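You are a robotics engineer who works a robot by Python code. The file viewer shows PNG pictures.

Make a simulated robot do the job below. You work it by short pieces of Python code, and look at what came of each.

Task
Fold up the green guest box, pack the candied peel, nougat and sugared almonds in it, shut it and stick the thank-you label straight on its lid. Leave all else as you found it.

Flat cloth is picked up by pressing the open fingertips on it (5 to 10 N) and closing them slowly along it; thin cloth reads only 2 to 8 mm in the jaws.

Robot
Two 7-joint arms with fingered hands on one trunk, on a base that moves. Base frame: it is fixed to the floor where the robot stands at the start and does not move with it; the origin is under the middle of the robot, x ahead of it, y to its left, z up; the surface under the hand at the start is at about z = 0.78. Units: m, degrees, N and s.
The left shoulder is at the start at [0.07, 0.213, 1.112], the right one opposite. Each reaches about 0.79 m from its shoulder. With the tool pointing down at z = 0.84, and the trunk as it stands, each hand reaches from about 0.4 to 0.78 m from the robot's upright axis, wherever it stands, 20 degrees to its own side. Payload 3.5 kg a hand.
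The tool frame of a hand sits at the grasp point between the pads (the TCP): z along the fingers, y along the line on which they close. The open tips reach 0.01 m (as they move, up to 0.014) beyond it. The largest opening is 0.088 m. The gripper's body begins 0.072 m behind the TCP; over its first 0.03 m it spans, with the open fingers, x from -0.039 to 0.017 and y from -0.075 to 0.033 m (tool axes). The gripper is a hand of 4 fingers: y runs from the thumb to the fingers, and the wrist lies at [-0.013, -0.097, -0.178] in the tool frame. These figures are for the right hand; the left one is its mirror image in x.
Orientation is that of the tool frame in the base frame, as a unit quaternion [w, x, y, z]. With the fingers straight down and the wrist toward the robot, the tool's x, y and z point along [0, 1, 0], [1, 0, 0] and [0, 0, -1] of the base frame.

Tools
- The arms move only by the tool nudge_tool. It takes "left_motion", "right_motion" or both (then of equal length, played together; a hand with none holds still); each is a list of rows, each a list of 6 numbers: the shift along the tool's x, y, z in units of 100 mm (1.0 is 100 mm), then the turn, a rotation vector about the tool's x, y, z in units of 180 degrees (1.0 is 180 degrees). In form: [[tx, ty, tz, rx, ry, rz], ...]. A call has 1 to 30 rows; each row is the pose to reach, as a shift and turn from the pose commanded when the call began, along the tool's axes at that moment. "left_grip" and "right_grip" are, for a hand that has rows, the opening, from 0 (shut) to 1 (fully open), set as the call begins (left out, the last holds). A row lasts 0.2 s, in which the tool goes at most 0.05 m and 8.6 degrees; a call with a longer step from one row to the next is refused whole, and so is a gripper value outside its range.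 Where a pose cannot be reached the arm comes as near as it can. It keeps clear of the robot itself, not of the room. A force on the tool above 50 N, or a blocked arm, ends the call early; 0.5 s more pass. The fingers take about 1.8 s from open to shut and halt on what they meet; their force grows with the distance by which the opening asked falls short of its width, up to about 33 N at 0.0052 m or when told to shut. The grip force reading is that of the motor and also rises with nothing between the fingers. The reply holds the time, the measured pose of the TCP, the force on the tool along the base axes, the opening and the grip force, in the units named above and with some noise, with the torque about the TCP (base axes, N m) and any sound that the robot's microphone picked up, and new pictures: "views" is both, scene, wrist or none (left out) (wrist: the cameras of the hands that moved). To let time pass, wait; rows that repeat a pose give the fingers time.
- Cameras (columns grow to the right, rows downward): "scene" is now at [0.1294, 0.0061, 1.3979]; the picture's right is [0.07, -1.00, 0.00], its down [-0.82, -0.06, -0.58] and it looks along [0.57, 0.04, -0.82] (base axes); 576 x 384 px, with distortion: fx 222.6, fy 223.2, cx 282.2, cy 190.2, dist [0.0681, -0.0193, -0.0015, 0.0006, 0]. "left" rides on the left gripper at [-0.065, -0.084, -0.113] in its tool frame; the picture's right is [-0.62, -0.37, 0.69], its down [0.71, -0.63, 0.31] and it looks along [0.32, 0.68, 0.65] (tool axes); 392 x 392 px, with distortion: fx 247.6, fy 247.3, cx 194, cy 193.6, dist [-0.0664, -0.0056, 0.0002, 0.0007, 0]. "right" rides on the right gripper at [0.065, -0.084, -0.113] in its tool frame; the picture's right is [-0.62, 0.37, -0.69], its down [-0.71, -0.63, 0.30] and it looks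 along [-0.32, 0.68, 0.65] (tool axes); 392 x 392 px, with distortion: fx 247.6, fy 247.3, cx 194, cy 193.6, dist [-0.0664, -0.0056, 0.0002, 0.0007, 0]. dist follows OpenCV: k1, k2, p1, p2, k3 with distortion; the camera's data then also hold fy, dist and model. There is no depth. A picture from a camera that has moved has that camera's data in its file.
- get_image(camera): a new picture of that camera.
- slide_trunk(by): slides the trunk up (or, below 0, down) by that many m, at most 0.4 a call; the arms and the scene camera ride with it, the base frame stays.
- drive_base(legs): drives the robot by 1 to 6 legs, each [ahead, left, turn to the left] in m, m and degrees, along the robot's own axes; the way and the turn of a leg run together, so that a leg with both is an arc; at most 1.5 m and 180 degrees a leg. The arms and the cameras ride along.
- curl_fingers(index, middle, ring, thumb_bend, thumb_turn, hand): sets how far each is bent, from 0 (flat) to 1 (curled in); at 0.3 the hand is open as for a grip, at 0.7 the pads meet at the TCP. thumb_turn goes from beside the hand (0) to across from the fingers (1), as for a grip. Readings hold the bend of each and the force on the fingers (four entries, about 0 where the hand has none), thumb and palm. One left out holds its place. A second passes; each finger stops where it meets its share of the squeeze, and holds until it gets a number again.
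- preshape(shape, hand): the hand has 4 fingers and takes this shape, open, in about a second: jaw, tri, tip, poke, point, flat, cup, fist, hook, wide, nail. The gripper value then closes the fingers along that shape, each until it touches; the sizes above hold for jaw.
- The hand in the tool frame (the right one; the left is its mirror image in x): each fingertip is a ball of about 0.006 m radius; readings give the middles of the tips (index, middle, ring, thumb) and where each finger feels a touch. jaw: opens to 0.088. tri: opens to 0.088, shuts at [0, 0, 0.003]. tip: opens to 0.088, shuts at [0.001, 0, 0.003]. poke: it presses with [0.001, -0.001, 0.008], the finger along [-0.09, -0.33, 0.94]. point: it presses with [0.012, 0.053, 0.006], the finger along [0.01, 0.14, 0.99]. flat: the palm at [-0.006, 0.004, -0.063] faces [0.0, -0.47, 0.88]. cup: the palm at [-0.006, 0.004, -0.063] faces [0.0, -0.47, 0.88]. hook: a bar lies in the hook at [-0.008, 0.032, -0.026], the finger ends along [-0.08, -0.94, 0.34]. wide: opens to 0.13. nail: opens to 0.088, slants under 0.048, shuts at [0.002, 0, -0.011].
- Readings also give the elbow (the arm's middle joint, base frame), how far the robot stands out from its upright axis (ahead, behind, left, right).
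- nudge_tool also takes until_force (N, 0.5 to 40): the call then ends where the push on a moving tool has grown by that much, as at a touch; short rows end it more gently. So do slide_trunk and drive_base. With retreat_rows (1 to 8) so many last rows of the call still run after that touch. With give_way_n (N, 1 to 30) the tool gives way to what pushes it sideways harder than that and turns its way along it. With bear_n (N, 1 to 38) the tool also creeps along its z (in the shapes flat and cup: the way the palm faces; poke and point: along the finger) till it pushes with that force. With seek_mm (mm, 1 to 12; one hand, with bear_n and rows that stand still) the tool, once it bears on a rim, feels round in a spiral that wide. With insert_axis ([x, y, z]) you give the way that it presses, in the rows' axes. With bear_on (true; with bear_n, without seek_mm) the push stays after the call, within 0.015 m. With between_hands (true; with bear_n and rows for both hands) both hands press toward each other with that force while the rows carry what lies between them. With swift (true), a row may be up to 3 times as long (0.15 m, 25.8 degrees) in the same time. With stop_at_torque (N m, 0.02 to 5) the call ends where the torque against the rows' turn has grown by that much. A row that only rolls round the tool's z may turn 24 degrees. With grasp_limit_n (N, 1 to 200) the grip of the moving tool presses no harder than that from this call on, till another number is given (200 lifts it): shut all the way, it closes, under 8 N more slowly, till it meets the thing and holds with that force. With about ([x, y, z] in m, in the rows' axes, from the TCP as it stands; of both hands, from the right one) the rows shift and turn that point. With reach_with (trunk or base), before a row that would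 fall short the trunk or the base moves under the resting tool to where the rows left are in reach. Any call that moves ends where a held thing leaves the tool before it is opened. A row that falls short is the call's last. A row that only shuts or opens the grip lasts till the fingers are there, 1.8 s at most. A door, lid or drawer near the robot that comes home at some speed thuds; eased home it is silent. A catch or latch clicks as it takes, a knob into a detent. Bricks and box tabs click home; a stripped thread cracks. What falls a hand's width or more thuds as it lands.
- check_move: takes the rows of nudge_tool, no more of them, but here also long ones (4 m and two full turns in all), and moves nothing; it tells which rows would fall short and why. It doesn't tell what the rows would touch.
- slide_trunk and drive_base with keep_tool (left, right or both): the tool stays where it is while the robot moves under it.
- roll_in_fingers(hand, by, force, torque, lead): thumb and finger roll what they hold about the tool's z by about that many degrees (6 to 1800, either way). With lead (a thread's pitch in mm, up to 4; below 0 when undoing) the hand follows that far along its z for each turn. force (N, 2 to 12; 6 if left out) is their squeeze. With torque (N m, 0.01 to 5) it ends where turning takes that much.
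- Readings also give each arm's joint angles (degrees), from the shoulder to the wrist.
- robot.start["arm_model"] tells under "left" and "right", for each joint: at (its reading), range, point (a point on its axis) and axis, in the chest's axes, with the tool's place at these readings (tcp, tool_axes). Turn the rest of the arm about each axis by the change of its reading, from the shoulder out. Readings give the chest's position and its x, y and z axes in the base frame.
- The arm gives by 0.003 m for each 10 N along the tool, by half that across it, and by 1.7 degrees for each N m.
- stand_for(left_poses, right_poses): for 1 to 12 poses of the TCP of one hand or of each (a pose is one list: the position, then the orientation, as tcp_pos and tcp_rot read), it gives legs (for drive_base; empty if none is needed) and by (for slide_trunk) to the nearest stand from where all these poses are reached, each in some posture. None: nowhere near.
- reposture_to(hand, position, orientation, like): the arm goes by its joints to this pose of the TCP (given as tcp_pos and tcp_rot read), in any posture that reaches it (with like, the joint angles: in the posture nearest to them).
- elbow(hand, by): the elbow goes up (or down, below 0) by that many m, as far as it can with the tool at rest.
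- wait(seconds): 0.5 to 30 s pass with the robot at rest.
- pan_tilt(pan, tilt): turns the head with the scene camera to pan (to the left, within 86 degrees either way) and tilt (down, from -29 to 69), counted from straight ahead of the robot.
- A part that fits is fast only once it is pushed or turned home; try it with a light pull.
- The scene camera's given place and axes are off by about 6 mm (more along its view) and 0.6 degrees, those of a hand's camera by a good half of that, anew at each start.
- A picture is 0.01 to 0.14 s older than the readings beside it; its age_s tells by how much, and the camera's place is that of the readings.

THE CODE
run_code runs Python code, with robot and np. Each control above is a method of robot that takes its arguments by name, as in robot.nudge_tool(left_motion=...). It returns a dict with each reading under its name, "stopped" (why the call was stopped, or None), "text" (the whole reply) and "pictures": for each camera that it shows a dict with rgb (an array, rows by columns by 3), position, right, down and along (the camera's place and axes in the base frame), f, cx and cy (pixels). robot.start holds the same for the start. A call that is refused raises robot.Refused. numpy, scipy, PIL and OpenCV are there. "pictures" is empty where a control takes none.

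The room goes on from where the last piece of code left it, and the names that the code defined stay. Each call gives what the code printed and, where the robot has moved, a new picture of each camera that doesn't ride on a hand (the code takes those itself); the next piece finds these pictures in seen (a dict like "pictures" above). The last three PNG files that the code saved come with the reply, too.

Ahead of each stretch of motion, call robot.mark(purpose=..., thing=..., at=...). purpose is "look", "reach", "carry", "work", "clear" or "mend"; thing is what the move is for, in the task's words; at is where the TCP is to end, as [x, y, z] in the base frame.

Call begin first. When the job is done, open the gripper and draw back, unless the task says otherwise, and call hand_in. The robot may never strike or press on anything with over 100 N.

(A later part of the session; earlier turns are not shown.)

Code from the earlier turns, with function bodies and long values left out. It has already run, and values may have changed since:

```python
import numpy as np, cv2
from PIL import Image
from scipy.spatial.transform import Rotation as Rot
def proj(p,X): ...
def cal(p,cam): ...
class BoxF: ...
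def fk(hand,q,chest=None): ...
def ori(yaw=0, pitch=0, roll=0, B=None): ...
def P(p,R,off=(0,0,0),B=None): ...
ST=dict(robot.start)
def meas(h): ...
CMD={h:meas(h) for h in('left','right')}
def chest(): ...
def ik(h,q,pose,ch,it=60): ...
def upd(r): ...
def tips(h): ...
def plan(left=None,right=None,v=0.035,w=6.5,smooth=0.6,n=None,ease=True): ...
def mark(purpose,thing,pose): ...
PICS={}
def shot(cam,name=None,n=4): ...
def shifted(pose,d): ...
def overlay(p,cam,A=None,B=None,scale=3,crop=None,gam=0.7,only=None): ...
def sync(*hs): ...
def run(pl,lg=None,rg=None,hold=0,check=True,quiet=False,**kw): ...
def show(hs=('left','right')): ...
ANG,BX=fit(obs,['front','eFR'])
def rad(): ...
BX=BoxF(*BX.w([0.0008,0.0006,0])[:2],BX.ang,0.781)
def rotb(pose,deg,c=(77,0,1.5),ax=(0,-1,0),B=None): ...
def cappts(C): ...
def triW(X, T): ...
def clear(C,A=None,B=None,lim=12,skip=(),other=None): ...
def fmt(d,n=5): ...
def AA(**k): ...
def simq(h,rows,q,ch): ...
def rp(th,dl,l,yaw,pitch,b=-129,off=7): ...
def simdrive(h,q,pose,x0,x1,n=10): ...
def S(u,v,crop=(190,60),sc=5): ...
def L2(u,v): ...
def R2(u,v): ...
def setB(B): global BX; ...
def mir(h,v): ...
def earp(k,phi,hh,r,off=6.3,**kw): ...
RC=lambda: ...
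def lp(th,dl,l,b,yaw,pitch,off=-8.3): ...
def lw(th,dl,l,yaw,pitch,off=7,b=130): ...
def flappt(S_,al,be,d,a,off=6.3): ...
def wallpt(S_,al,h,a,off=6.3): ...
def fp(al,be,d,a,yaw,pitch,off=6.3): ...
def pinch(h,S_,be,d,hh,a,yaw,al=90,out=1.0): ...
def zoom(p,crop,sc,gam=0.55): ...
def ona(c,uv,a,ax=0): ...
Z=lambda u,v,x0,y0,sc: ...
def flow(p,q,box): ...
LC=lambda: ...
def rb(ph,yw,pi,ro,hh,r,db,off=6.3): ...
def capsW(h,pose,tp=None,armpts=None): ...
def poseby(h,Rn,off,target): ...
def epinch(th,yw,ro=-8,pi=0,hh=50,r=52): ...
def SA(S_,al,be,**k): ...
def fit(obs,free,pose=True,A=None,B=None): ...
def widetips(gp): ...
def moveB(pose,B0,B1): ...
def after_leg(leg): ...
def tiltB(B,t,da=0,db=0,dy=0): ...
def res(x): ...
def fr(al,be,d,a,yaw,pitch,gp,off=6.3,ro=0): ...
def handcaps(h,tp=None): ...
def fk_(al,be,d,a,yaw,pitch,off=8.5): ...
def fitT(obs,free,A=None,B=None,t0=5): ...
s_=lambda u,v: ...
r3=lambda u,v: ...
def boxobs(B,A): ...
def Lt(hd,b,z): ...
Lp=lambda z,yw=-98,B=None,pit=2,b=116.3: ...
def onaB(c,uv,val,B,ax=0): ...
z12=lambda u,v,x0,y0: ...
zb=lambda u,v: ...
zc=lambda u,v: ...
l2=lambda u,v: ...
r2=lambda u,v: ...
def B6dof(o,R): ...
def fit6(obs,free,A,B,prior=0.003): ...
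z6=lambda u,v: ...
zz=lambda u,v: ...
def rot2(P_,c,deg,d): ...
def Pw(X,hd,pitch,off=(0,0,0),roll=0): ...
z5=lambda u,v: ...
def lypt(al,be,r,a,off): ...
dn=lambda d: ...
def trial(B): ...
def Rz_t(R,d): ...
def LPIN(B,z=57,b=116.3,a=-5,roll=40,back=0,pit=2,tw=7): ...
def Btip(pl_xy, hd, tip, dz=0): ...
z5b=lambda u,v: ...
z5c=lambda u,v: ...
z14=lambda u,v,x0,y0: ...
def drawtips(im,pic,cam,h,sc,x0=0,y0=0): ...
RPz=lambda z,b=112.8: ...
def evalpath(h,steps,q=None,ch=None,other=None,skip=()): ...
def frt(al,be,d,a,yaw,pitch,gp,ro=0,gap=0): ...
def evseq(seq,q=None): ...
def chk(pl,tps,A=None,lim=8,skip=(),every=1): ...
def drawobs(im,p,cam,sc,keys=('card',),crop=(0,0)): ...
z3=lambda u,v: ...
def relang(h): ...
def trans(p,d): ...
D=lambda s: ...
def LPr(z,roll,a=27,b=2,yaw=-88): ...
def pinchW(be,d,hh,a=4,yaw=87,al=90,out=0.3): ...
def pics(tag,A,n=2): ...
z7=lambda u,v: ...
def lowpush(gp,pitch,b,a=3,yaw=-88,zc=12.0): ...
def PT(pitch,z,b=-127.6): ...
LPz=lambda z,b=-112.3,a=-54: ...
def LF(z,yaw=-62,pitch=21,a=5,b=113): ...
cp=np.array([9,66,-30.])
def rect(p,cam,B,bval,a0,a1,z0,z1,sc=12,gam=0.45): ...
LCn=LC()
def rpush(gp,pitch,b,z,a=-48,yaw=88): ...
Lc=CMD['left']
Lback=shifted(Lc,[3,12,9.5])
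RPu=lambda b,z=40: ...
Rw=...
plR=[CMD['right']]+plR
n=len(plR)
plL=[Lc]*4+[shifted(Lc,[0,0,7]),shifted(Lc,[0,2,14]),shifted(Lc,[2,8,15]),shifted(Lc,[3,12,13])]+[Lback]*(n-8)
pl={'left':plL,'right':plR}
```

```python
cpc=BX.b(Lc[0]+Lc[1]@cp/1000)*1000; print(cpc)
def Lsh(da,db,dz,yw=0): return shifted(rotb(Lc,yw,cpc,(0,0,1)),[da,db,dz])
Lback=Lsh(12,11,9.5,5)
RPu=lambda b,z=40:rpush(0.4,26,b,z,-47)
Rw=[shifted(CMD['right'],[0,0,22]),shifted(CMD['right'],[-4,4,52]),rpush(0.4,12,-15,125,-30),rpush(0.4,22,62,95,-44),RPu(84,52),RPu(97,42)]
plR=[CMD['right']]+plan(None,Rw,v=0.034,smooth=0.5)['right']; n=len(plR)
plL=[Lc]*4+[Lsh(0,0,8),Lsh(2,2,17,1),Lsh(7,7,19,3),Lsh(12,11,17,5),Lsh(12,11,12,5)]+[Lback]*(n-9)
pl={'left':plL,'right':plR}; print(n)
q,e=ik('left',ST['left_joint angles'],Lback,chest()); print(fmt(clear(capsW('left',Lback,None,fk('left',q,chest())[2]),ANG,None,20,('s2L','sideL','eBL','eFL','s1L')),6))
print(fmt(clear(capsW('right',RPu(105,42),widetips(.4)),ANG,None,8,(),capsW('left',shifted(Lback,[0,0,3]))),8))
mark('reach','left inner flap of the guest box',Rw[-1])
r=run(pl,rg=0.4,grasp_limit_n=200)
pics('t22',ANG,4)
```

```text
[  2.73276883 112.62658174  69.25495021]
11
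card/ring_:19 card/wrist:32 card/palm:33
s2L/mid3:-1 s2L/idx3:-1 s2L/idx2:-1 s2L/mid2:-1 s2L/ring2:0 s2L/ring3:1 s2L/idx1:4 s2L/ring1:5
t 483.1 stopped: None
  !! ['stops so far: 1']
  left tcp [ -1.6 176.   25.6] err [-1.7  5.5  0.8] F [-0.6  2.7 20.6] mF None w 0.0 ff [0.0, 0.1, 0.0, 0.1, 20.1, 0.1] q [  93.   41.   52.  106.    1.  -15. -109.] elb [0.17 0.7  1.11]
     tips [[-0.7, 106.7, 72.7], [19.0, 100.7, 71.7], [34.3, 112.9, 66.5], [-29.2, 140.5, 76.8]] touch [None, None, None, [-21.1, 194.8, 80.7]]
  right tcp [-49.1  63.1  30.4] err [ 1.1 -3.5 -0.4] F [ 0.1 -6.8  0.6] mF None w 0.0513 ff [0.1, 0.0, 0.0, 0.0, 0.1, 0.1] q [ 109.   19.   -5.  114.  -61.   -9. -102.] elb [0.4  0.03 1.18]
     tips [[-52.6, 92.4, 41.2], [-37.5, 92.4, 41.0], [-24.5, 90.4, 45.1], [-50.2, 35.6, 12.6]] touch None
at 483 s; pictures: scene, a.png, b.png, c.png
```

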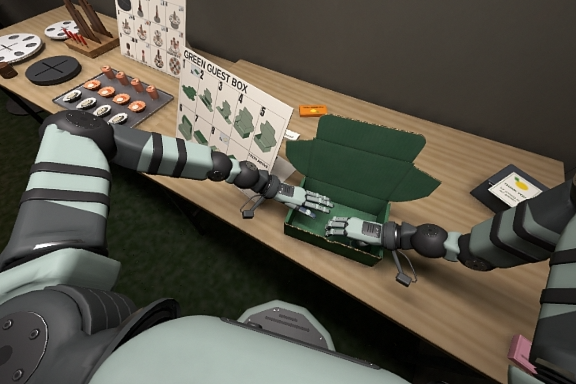

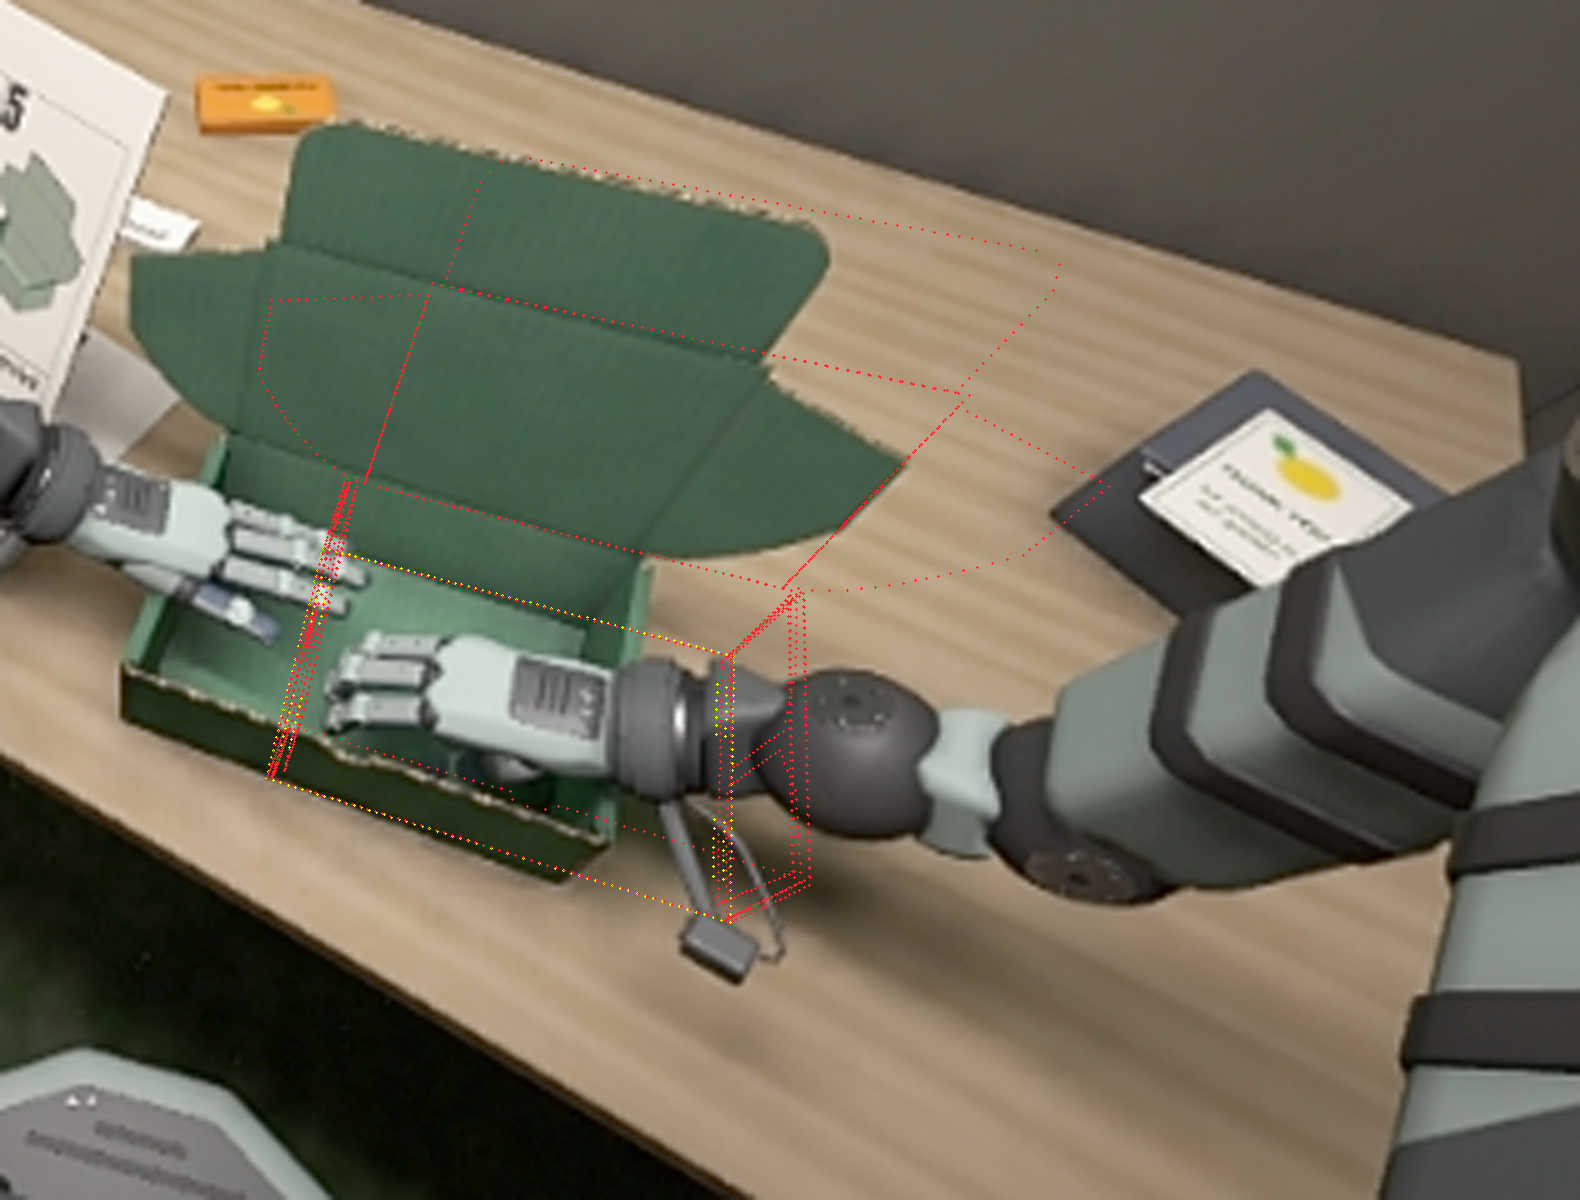

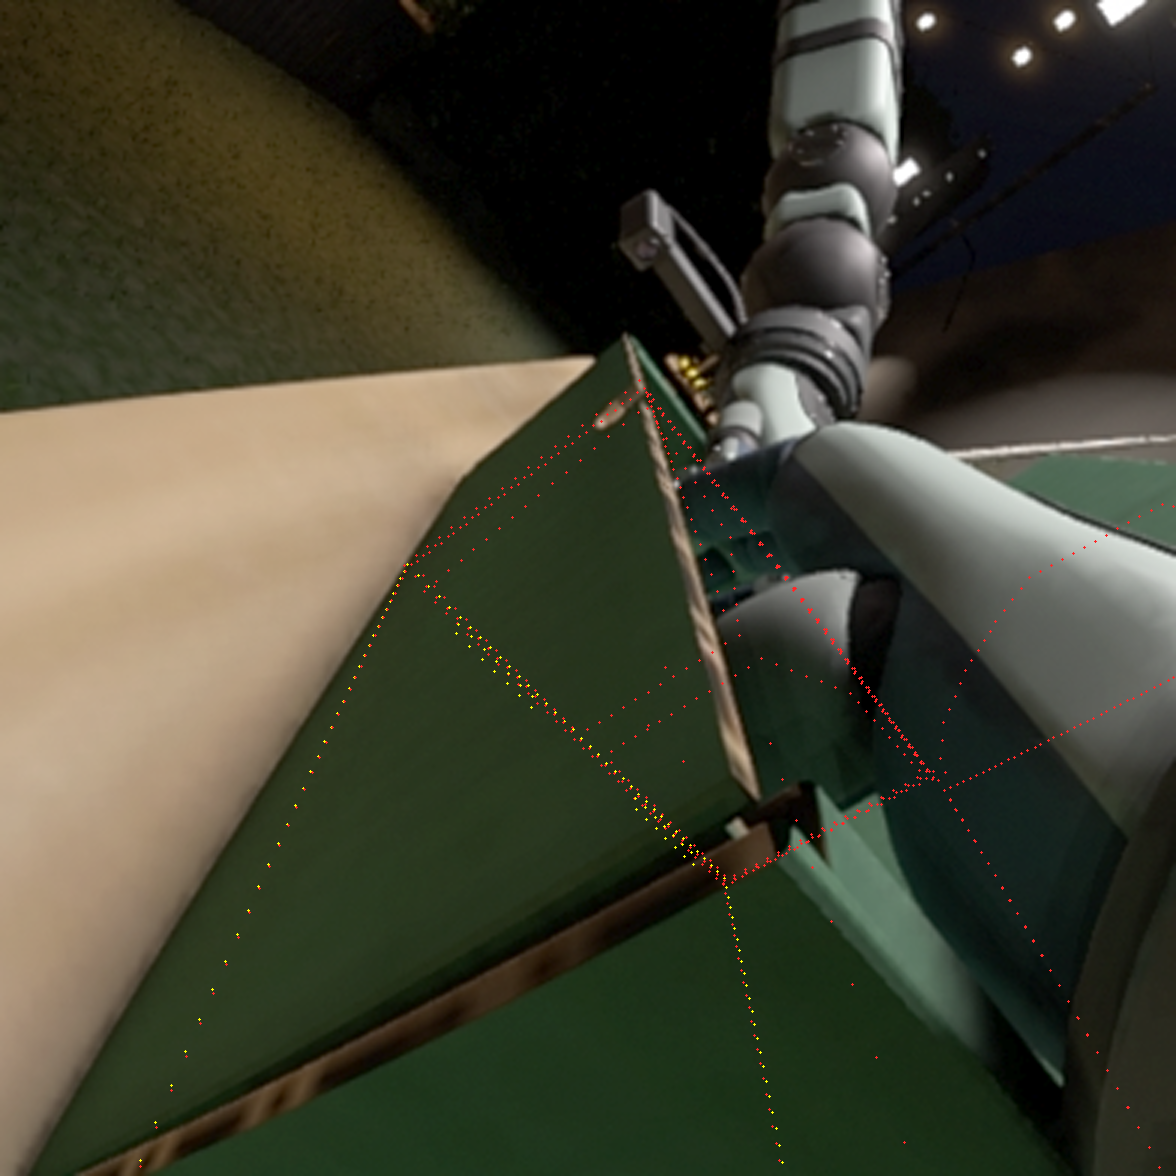

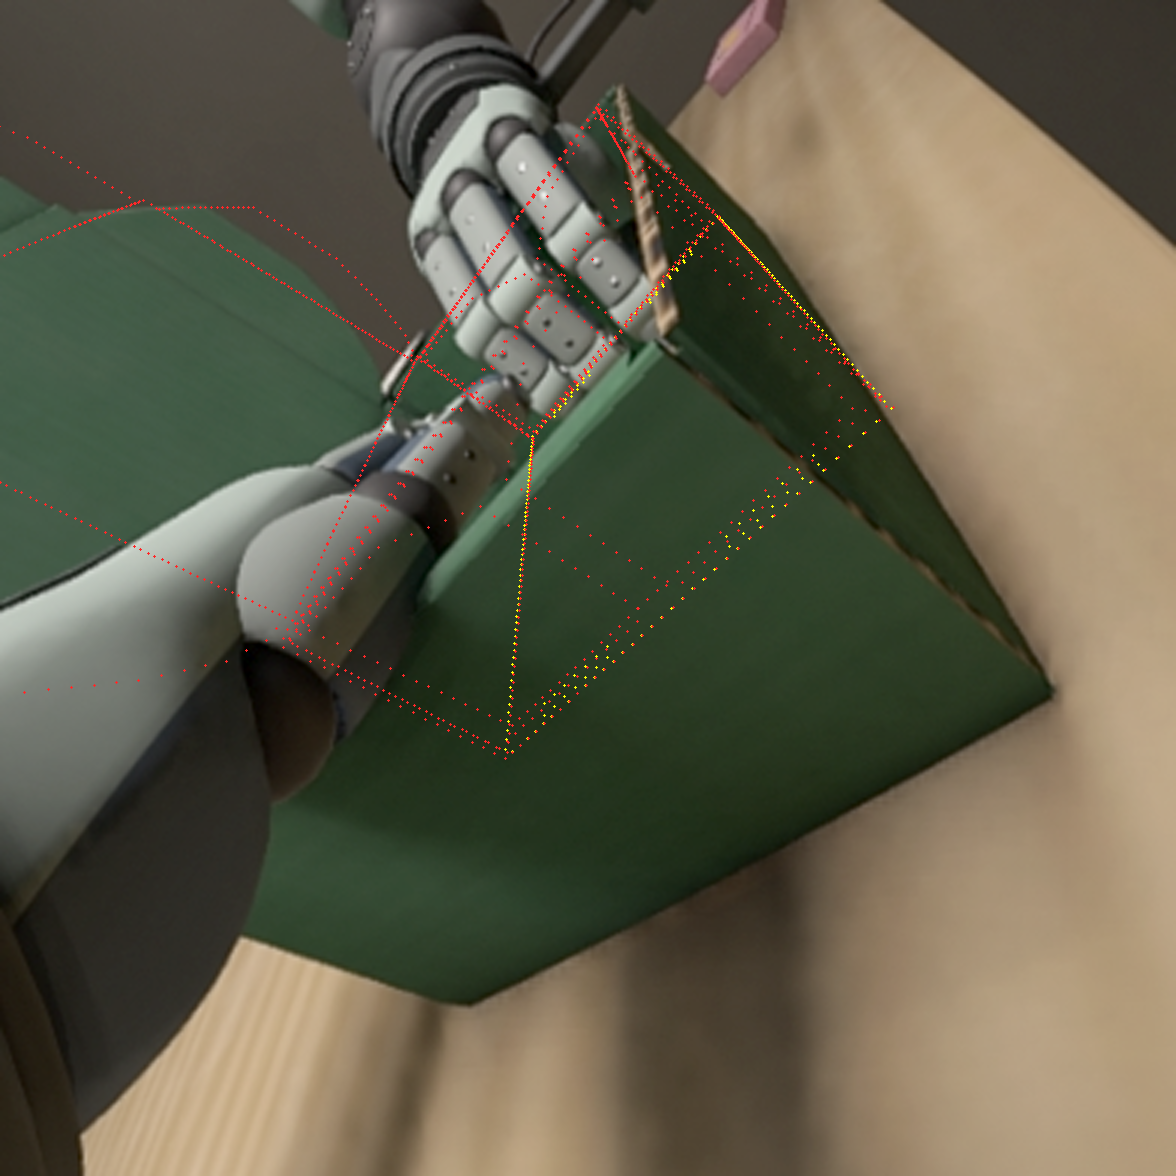

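```python
ps=PICS['s_t22']; pr=PICS['r_t22']; pl_=PICS['l_t22']
obs=[(ps,'scene','base',(-77,120,0),z5c(121,718)),(ps,'scene','front',(-155,117.5,0),z5c(125,668)),(ps,'scene','base',(-77,-120,0),z5c(560,884)),(ps,'scene','front',(-155,-117.5,0),z5c(606,843)),
(ps,'scene','wingR',(274,-179),z5c(912,463)),(ps,'scene','lid',(305,109),z5c(267,240)),(ps,'scene','lid',(305,-109),z5c(770,365)),(ps,'scene','wingL',(274,179),z5c(131,256)),
(pr,'right','sideR',(-77.5,-198,0),r3(790,838)),(pr,'right','sideL',(-77.5,198,0),r3(626,333)),(pr,'right','base',(-77.5,121,0),r3(464,478)),
(pl_,'left','base',(-77.5,121,0),r3(1054,692)),(pl_,'left','base',(77.5,121,0),r3(470,1005)),(pl_,'left','sideL',(-77.5,198,0),r3(668,352)),(pl_,'left','front',(-155,-117.5,0),r3(622,87)),(pl_,'left','lid',(305,-109),r3(55,205))]
Af,Bf=fit(obs,['lid','wingR','wingL','front','sideR'],True,ANG,BoxF(0.41,0.295,11)); print(Bf.o,Bf.ang)
A6,B6=fit6(obs,['lid','wingR','wingL','front','sideR'],Af,Bf); print(Rot.from_matrix(Bf.R.T@B6.R).as_rotvec(degrees=True))
print(boxobs(Bf,Af))
print('L',fmt(clear(LC(),Af,Bf,12),8)); print('R',fmt(clear(RC(),Af,Bf,12),12))
for h in('left','right'): print((Bf.b(tips(h))*1000).round(1).tolist())
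Image.fromarray(overlay(pr,'right',Af,Bf,3)).save('a.png'); Image.fromarray(zoom(pr,(220,230,380,390),7,0.5)).save('b.png')
print(ST['right_ft_torque'],ST['left_ft_torque'])
```

```text
fit {'lid': -1.0, 'wingR': 1.1, 'wingL': -3.6, 'front': 85.4, 'sideR': 99.6} dpose [ 3.8 -1.8 -0.9] res [0.9 2.3 2.  0.3 1.4 1.5 1.2 0.9 5.7 4.3 1.4 1.6 4.9 2.6 2.2 2.3]
[0.41410532 0.29392056 0.78      ] 10.094134887328195
fit {'lid': -3.9, 'wingR': 1.5, 'wingL': 1.6, 'front': 89.3, 'sideR': 94.1} o [0.4118 0.2921 0.7821] res [0.8 0.6 1.  0.4 0.5 0.6 0.4 0.8 0.1 3.7 1.5 1.9 0.5 0.7 0.6 0.5]
[-0.66448945 -0.63210061 -1.2795874 ]
{('wingL', 'card'): 7.0, ('wingL', 'cardb'): 43.2}
L s1L/thenar:-16 s2L/thenar:-15 sideL/thenar:-13 s2L/th1:-8 s1L/th1:-7 eFL/thenar:-6 sideL/th1:0 eFL/th1:0
R base/th3:4 table/th3:5 eFR/ring_:11
[[-4.5, 25.9, 72.7], [15.4, 20.8, 71.7], [30.2, 33.6, 66.5], [-34.4, 58.4, 76.8]]
[[-55.7, 9.3, 41.2], [-40.6, 10.0, 41.0], [-27.5, 8.5, 45.1], [-50.7, -47.3, 12.6]]
[0.23, 0.0, -0.16] [0.16, 0.45, -0.02]
at 483 s; pictures: a.png, b.png
```

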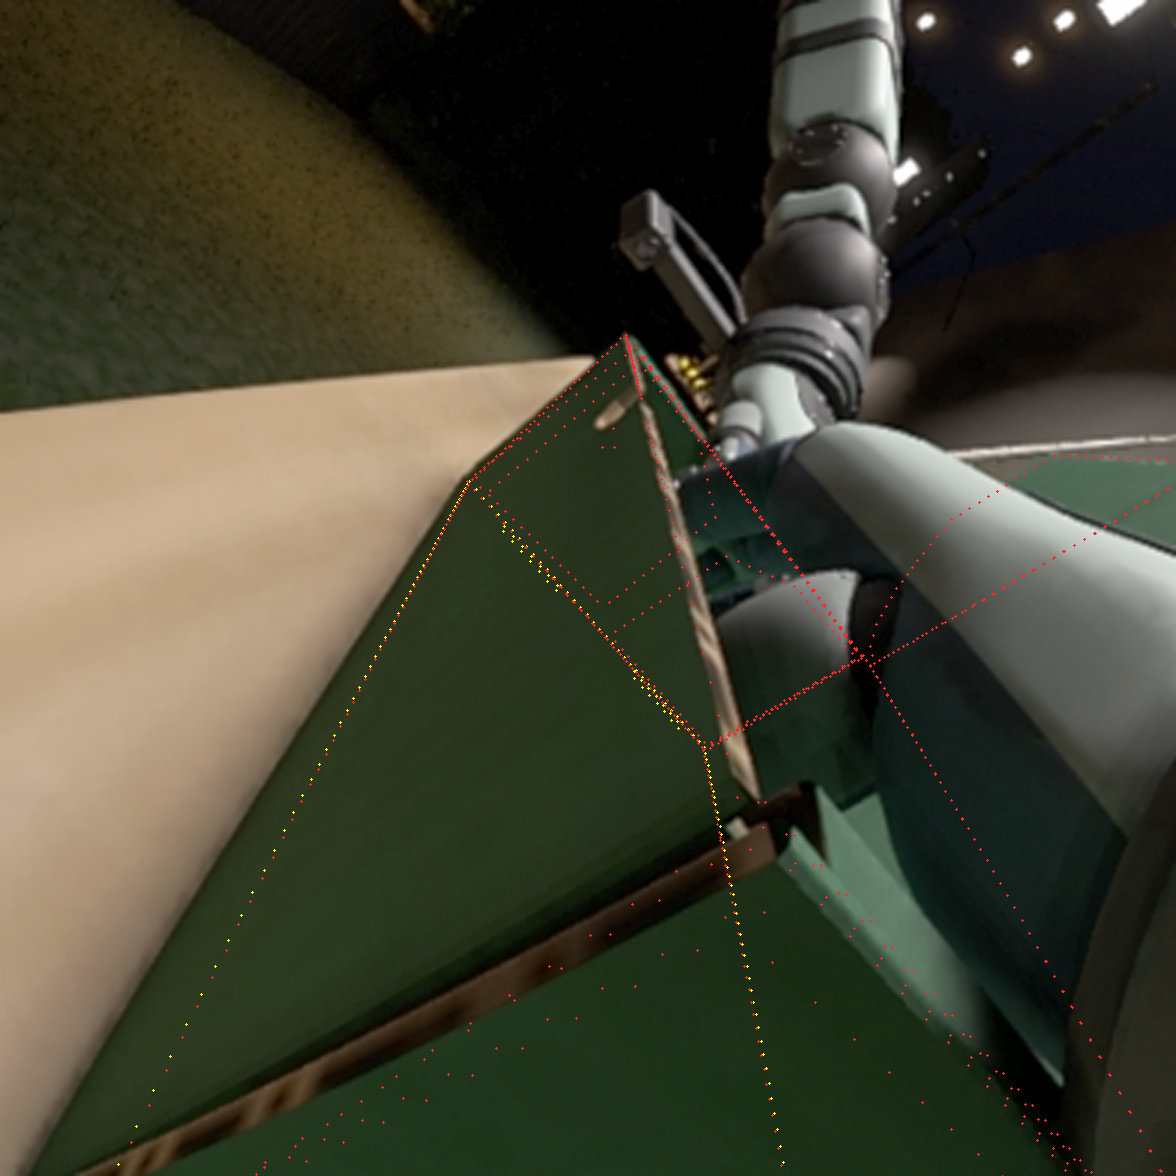

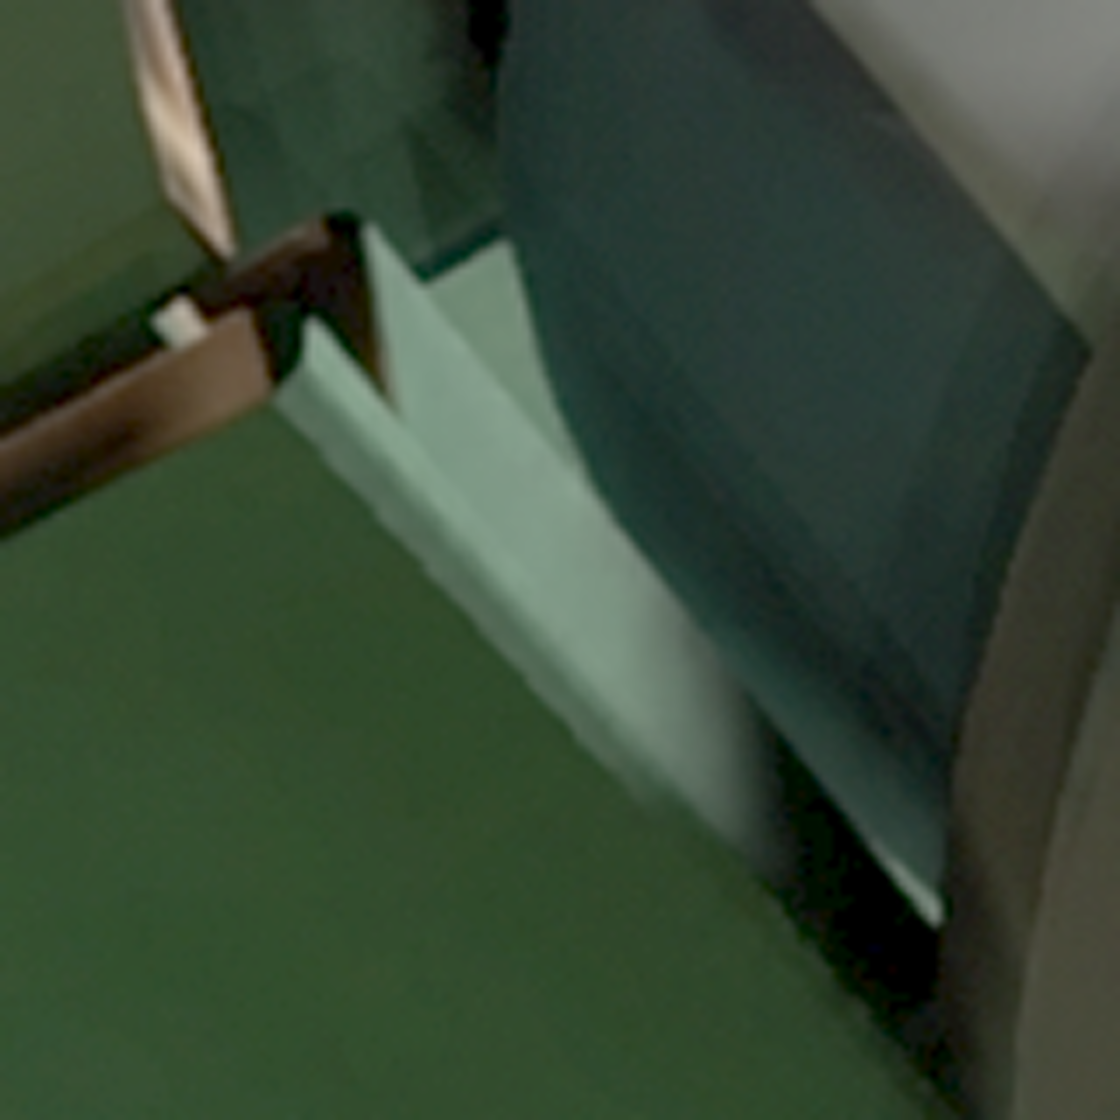

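```python
c=cal(pr,'right'); z7b=lambda u,v:((u+.5)/7-.5+220,(v+.5)/7-.5+230)
print(B6.b(np.array(c['position']))*1000)
for nm,uv,a_ in [('wall outer top',(275,400),-77.5),('wall round top',(312,318),-77.5),('strip inner',(368,225),-73.5),('strip outer',(398,410),-73.5)]:
    print(nm,np.round(onaB(c,z7b(*uv),a_,B6,0),1))
```

```text
[-105.36830842 -145.92686788   89.10652693]
wall outer top [ -77.5 -117.    78.4]
wall round top [ -77.5 -115.3   79.8]
strip inner [ -73.5 -108.9   80.7]
strip outer [ -73.5 -115.    79.8]
at 483 s; pictures: none, as the robot has not moved
```

```python
setB(BoxF(0.4125,0.2925,9.3)); ANG.update(lid=-4,front=89.5,sideR=90,wingR=1.5,wingL=1)
Lc=CMD['left']; Rc=CMD['right']
LH=P([8,117,112],ori(-92,4))
Lw=[shifted(Lc,[0,2,14]),shifted(Lc,[-3,6,50]),LH]
RH=rpush(0.12,16,-5,135,-52)
Rw=[shifted(Rc,[0,-9,6]),shifted(Rc,[0,-10,50]),RH]
pl=plan(Lw,Rw,v=0.028,smooth=0.3)
chk(pl,{'left':None,'right':widetips(.4)},ANG,lim=6,skip=('s2L','sideL','eBL','eFL'))
print([np.round(BX.b(pl[h][0][0])*1000-BX.b(CMD[h][0])*1000,1) for h in pl])
mark('mend','green guest box',LH)
r=run(pl,rg=0.12)
r=robot.preshape(shape='jaw',hand='left'); upd(r); show(['left'])
pics('t23',ANG,4)
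```

```text
0  l e0.000 mg37 r e0.000 mg23 y0.034 | l: s1L/thenar:-5 s1L/th1:-1 || r: other idx3/ring1:18
1  l e0.000 mg34 r e0.000 mg23 y0.031 | l:  || r: 
2  l e0.000 mg34 r e0.000 mg24 y0.030 | l:  || r: 
3  l e0.000 mg35 r e0.000 mg21 y0.033 | l:  || r: 
4  l e0.000 mg38 r e0.000 mg18 y0.043 | l:  || r: other idx3/ring2:21
5  l e0.000 mg40 r e0.000 mg15 y0.054 | l:  || r: 
6  l e0.000 mg42 r e0.000 mg14 y0.060 | l:  || r: 
[array([-0.2,  1.9, 13.6]), array([ 0. , -6.6,  6.3])]
t 485.9 stopped: None
  !! ['stops so far: 1']
  left tcp [  6.6 119.4 101.9] err [ -1.4   2.4 -10.1] F [ 0.2 -0.1  0.5] mF None w 0.0 ff [0.1, 0.0, 0.0, 0.0, 0.1, 0.0] q [ 114.   30.   51.  102.   23.  -31. -103.] elb [0.2  0.66 1.21]
     tips [[-5.2, 39.3, 122.8], [14.2, 30.5, 118.3], [32.6, 38.5, 119.9], [-28.3, 73.7, 142.0]] touch None
  right tcp [-55.6 -20.9 134.6] err [-1.  -1.5  0.3] F [-0.4 -0.6 -0.1] mF None w 0.015 ff [0.0, 0.0, 0.0, 0.0, 0.1, 0.1] q [139.   9. -11. 132. -54.  -8. -88.] elb [0.33 0.07 1.32]
     tips [[-60.3, -6.5, 134.3], [-46.4, -6.6, 135.3], [-32.7, -8.5, 138.6], [-56.4, -34.2, 128.4]] touch None
t 486.8 stopped: None
  !! ['stops so far: 1']
  left tcp [  6.1 119.6 101. ] err [ -1.9   2.6 -11. ] F [0.9 0.1 0.1] mF None w 0.0839 ff [0.0, 0.0, 0.0, 0.1, 0.0, 0.1] q [ 114.   30.   51.  102.   23.  -31. -103.] elb [0.2  0.66 1.21]
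     tips [[-0.8, 69.5, 99.9], [13.7, 66.9, 98.4], [29.2, 63.7, 101.9], [-4.0, 162.2, 97.5]] touch None
at 487 s; pictures: scene, a.png, b.png, c.png
```

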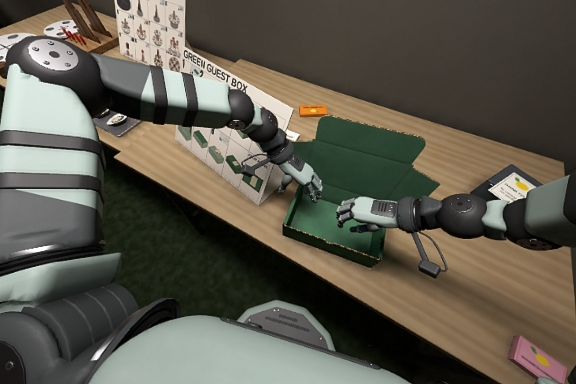

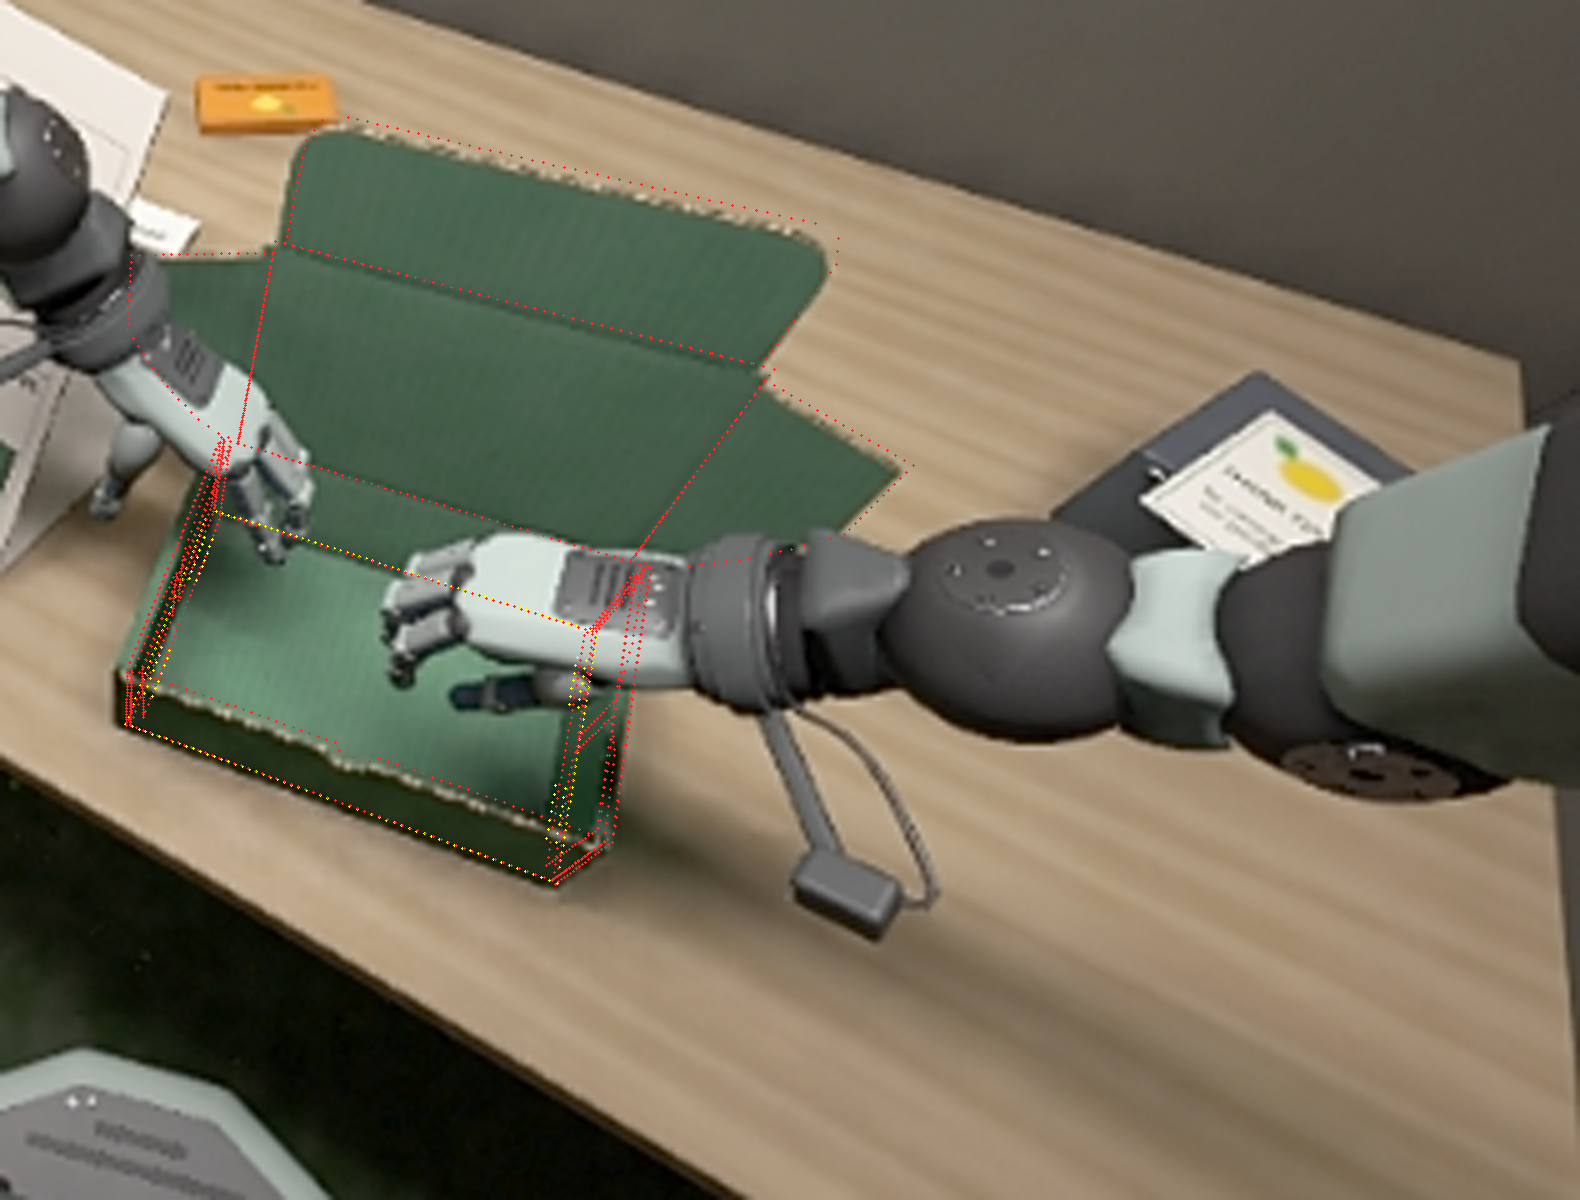

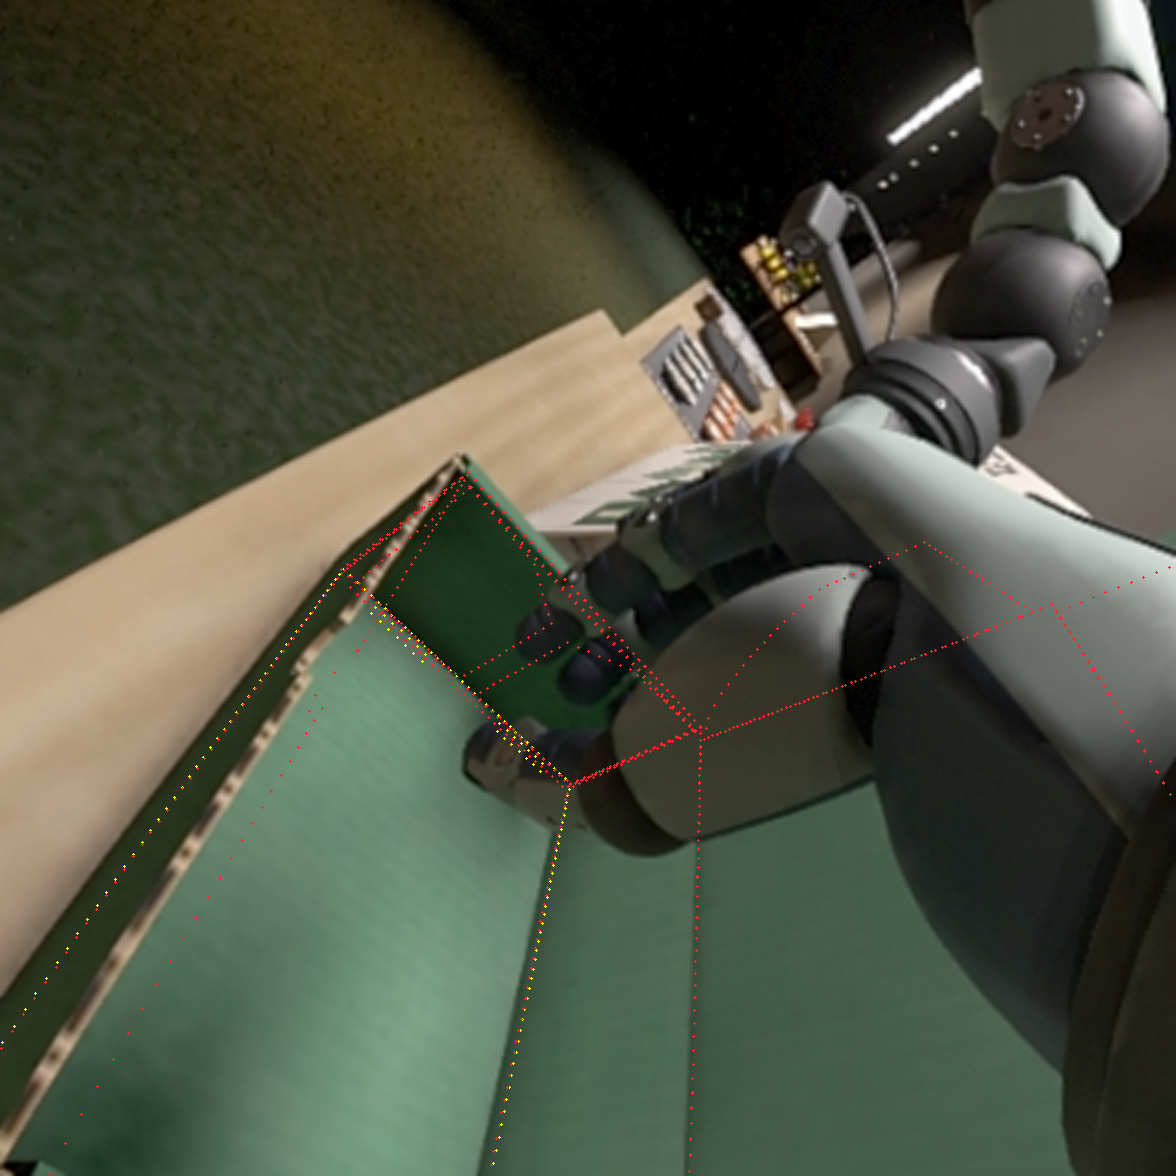

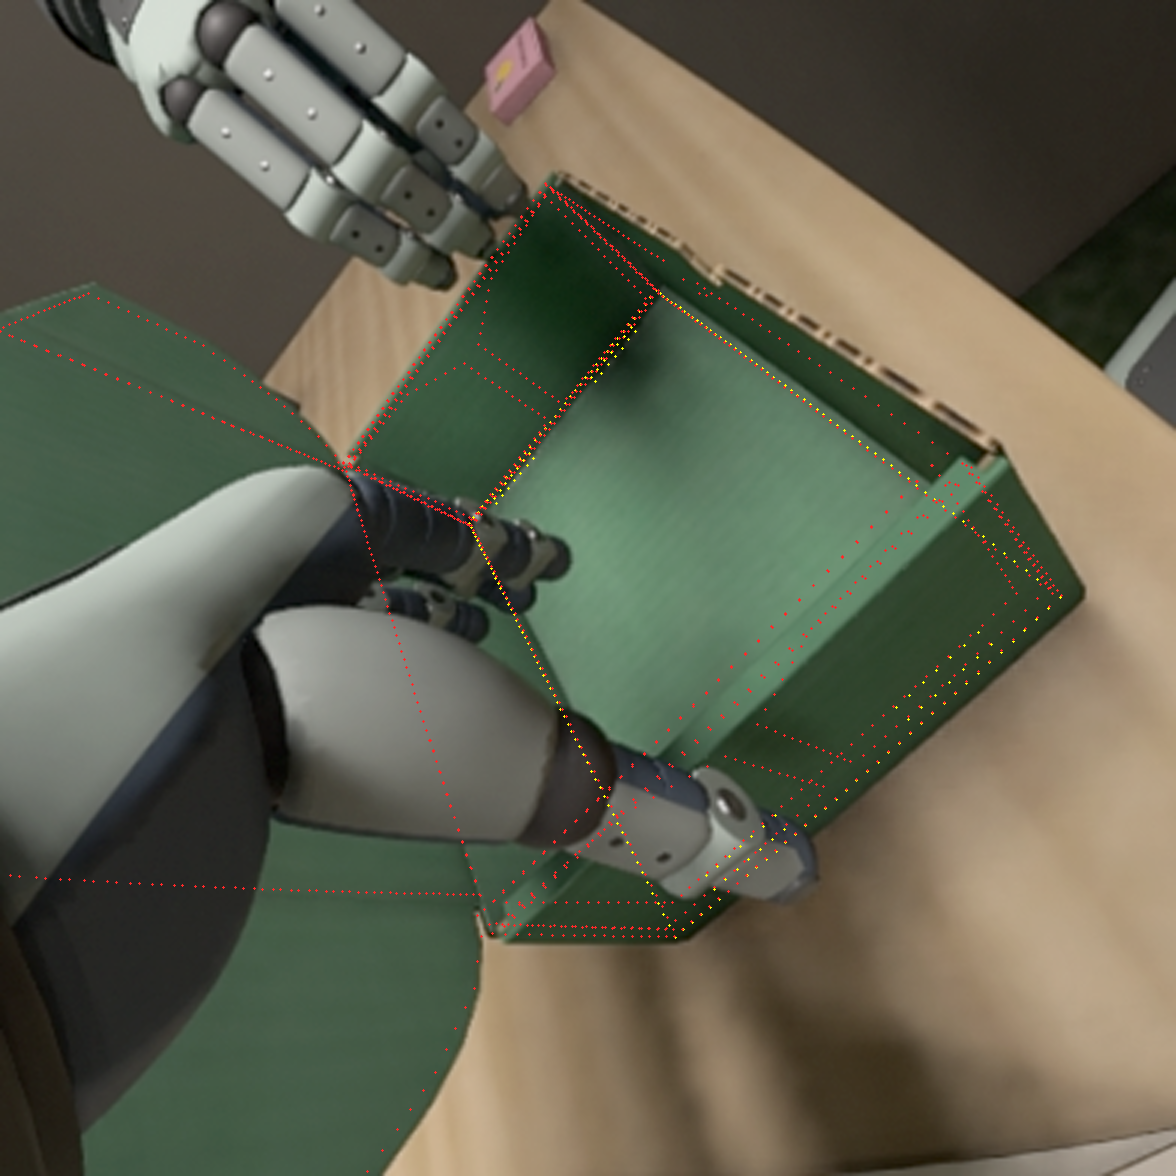

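```python
sync('left')
out=[]
for k,p in PICS.items():
    cam='scene' if p['rgb'].shape[1]==576 else None
    if cam is None: continue
    c=cal(p,cam); uv=proj(c,np.array([[0.65,0.59,0.80]]))[0]
    out.append((k,np.round(c['position'],2).tolist(),uv.round()))
seenpos=[];sel=[]
for k,pos,uv in out:
    if not any(np.linalg.norm(np.array(pos)-s)<0.03 for s in seenpos): seenpos.append(np.array(pos)); sel.append((k,pos,uv)); print(k,pos,uv)
ims=[]
for k,pos,uv in sel[:12]:
    u,v=int(uv[0]),int(uv[1]); im=np.pad(PICS[k]['rgb'],((80,80),(80,80),(0,0)))[v+80-50:v+80+30,u+80-45:u+80+55]
    if im.shape[:2]==(80,100): im=cv2.resize(im,None,fx=4,fy=4,interpolation=cv2.INTER_CUBIC); cv2.putText(im,k,(5,20),0,0.7,(255,0,0),2); ims.append(im)
while len(ims)%4: ims.append(np.zeros_like(ims[0]))
Image.fromarray(np.vstack([np.hstack(ims[i:i+4]) for i in range(0,len(ims),4)])).save('a.png')
```

```text
S0 [0.14, -0.0, 1.38] [123. 158.]
S1 [0.13, 0.07, 1.4] [291. 168.]
S3 [0.07, 0.15, 1.38] [228. 116.]
S10 [0.12, 0.17, 1.38] [238. 124.]
s41 [0.04, 0.16, 1.38] [245. 110.]
s71 [0.07, 0.28, 1.38] [271. 124.]
c2s10 [0.11, 0.28, 1.38] [284. 133.]
at 487 s; pictures: a.png
```

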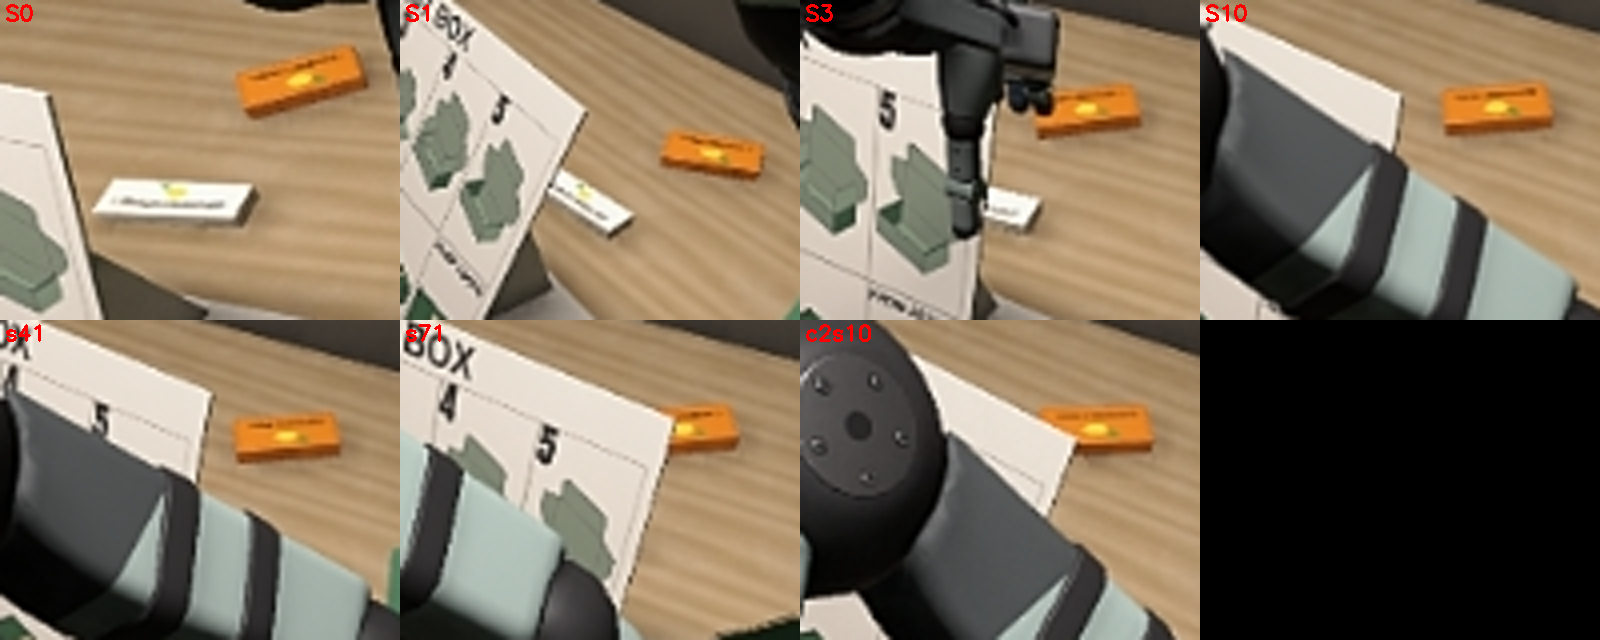

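```python
Image.fromarray(zoom(PICS['S0'],(90,110,180,180),15,0.9)).save('a.png')
Image.fromarray(zoom(PICS['s_t19'],(270,95,340,150),18,0.9)).save('b.png')
Image.fromarray(zoom(PICS['S1'],(255,135,345,215),14,0.9)).save('c.png')
```

```text
at 487 s; pictures: a.png, b.png, c.png
```

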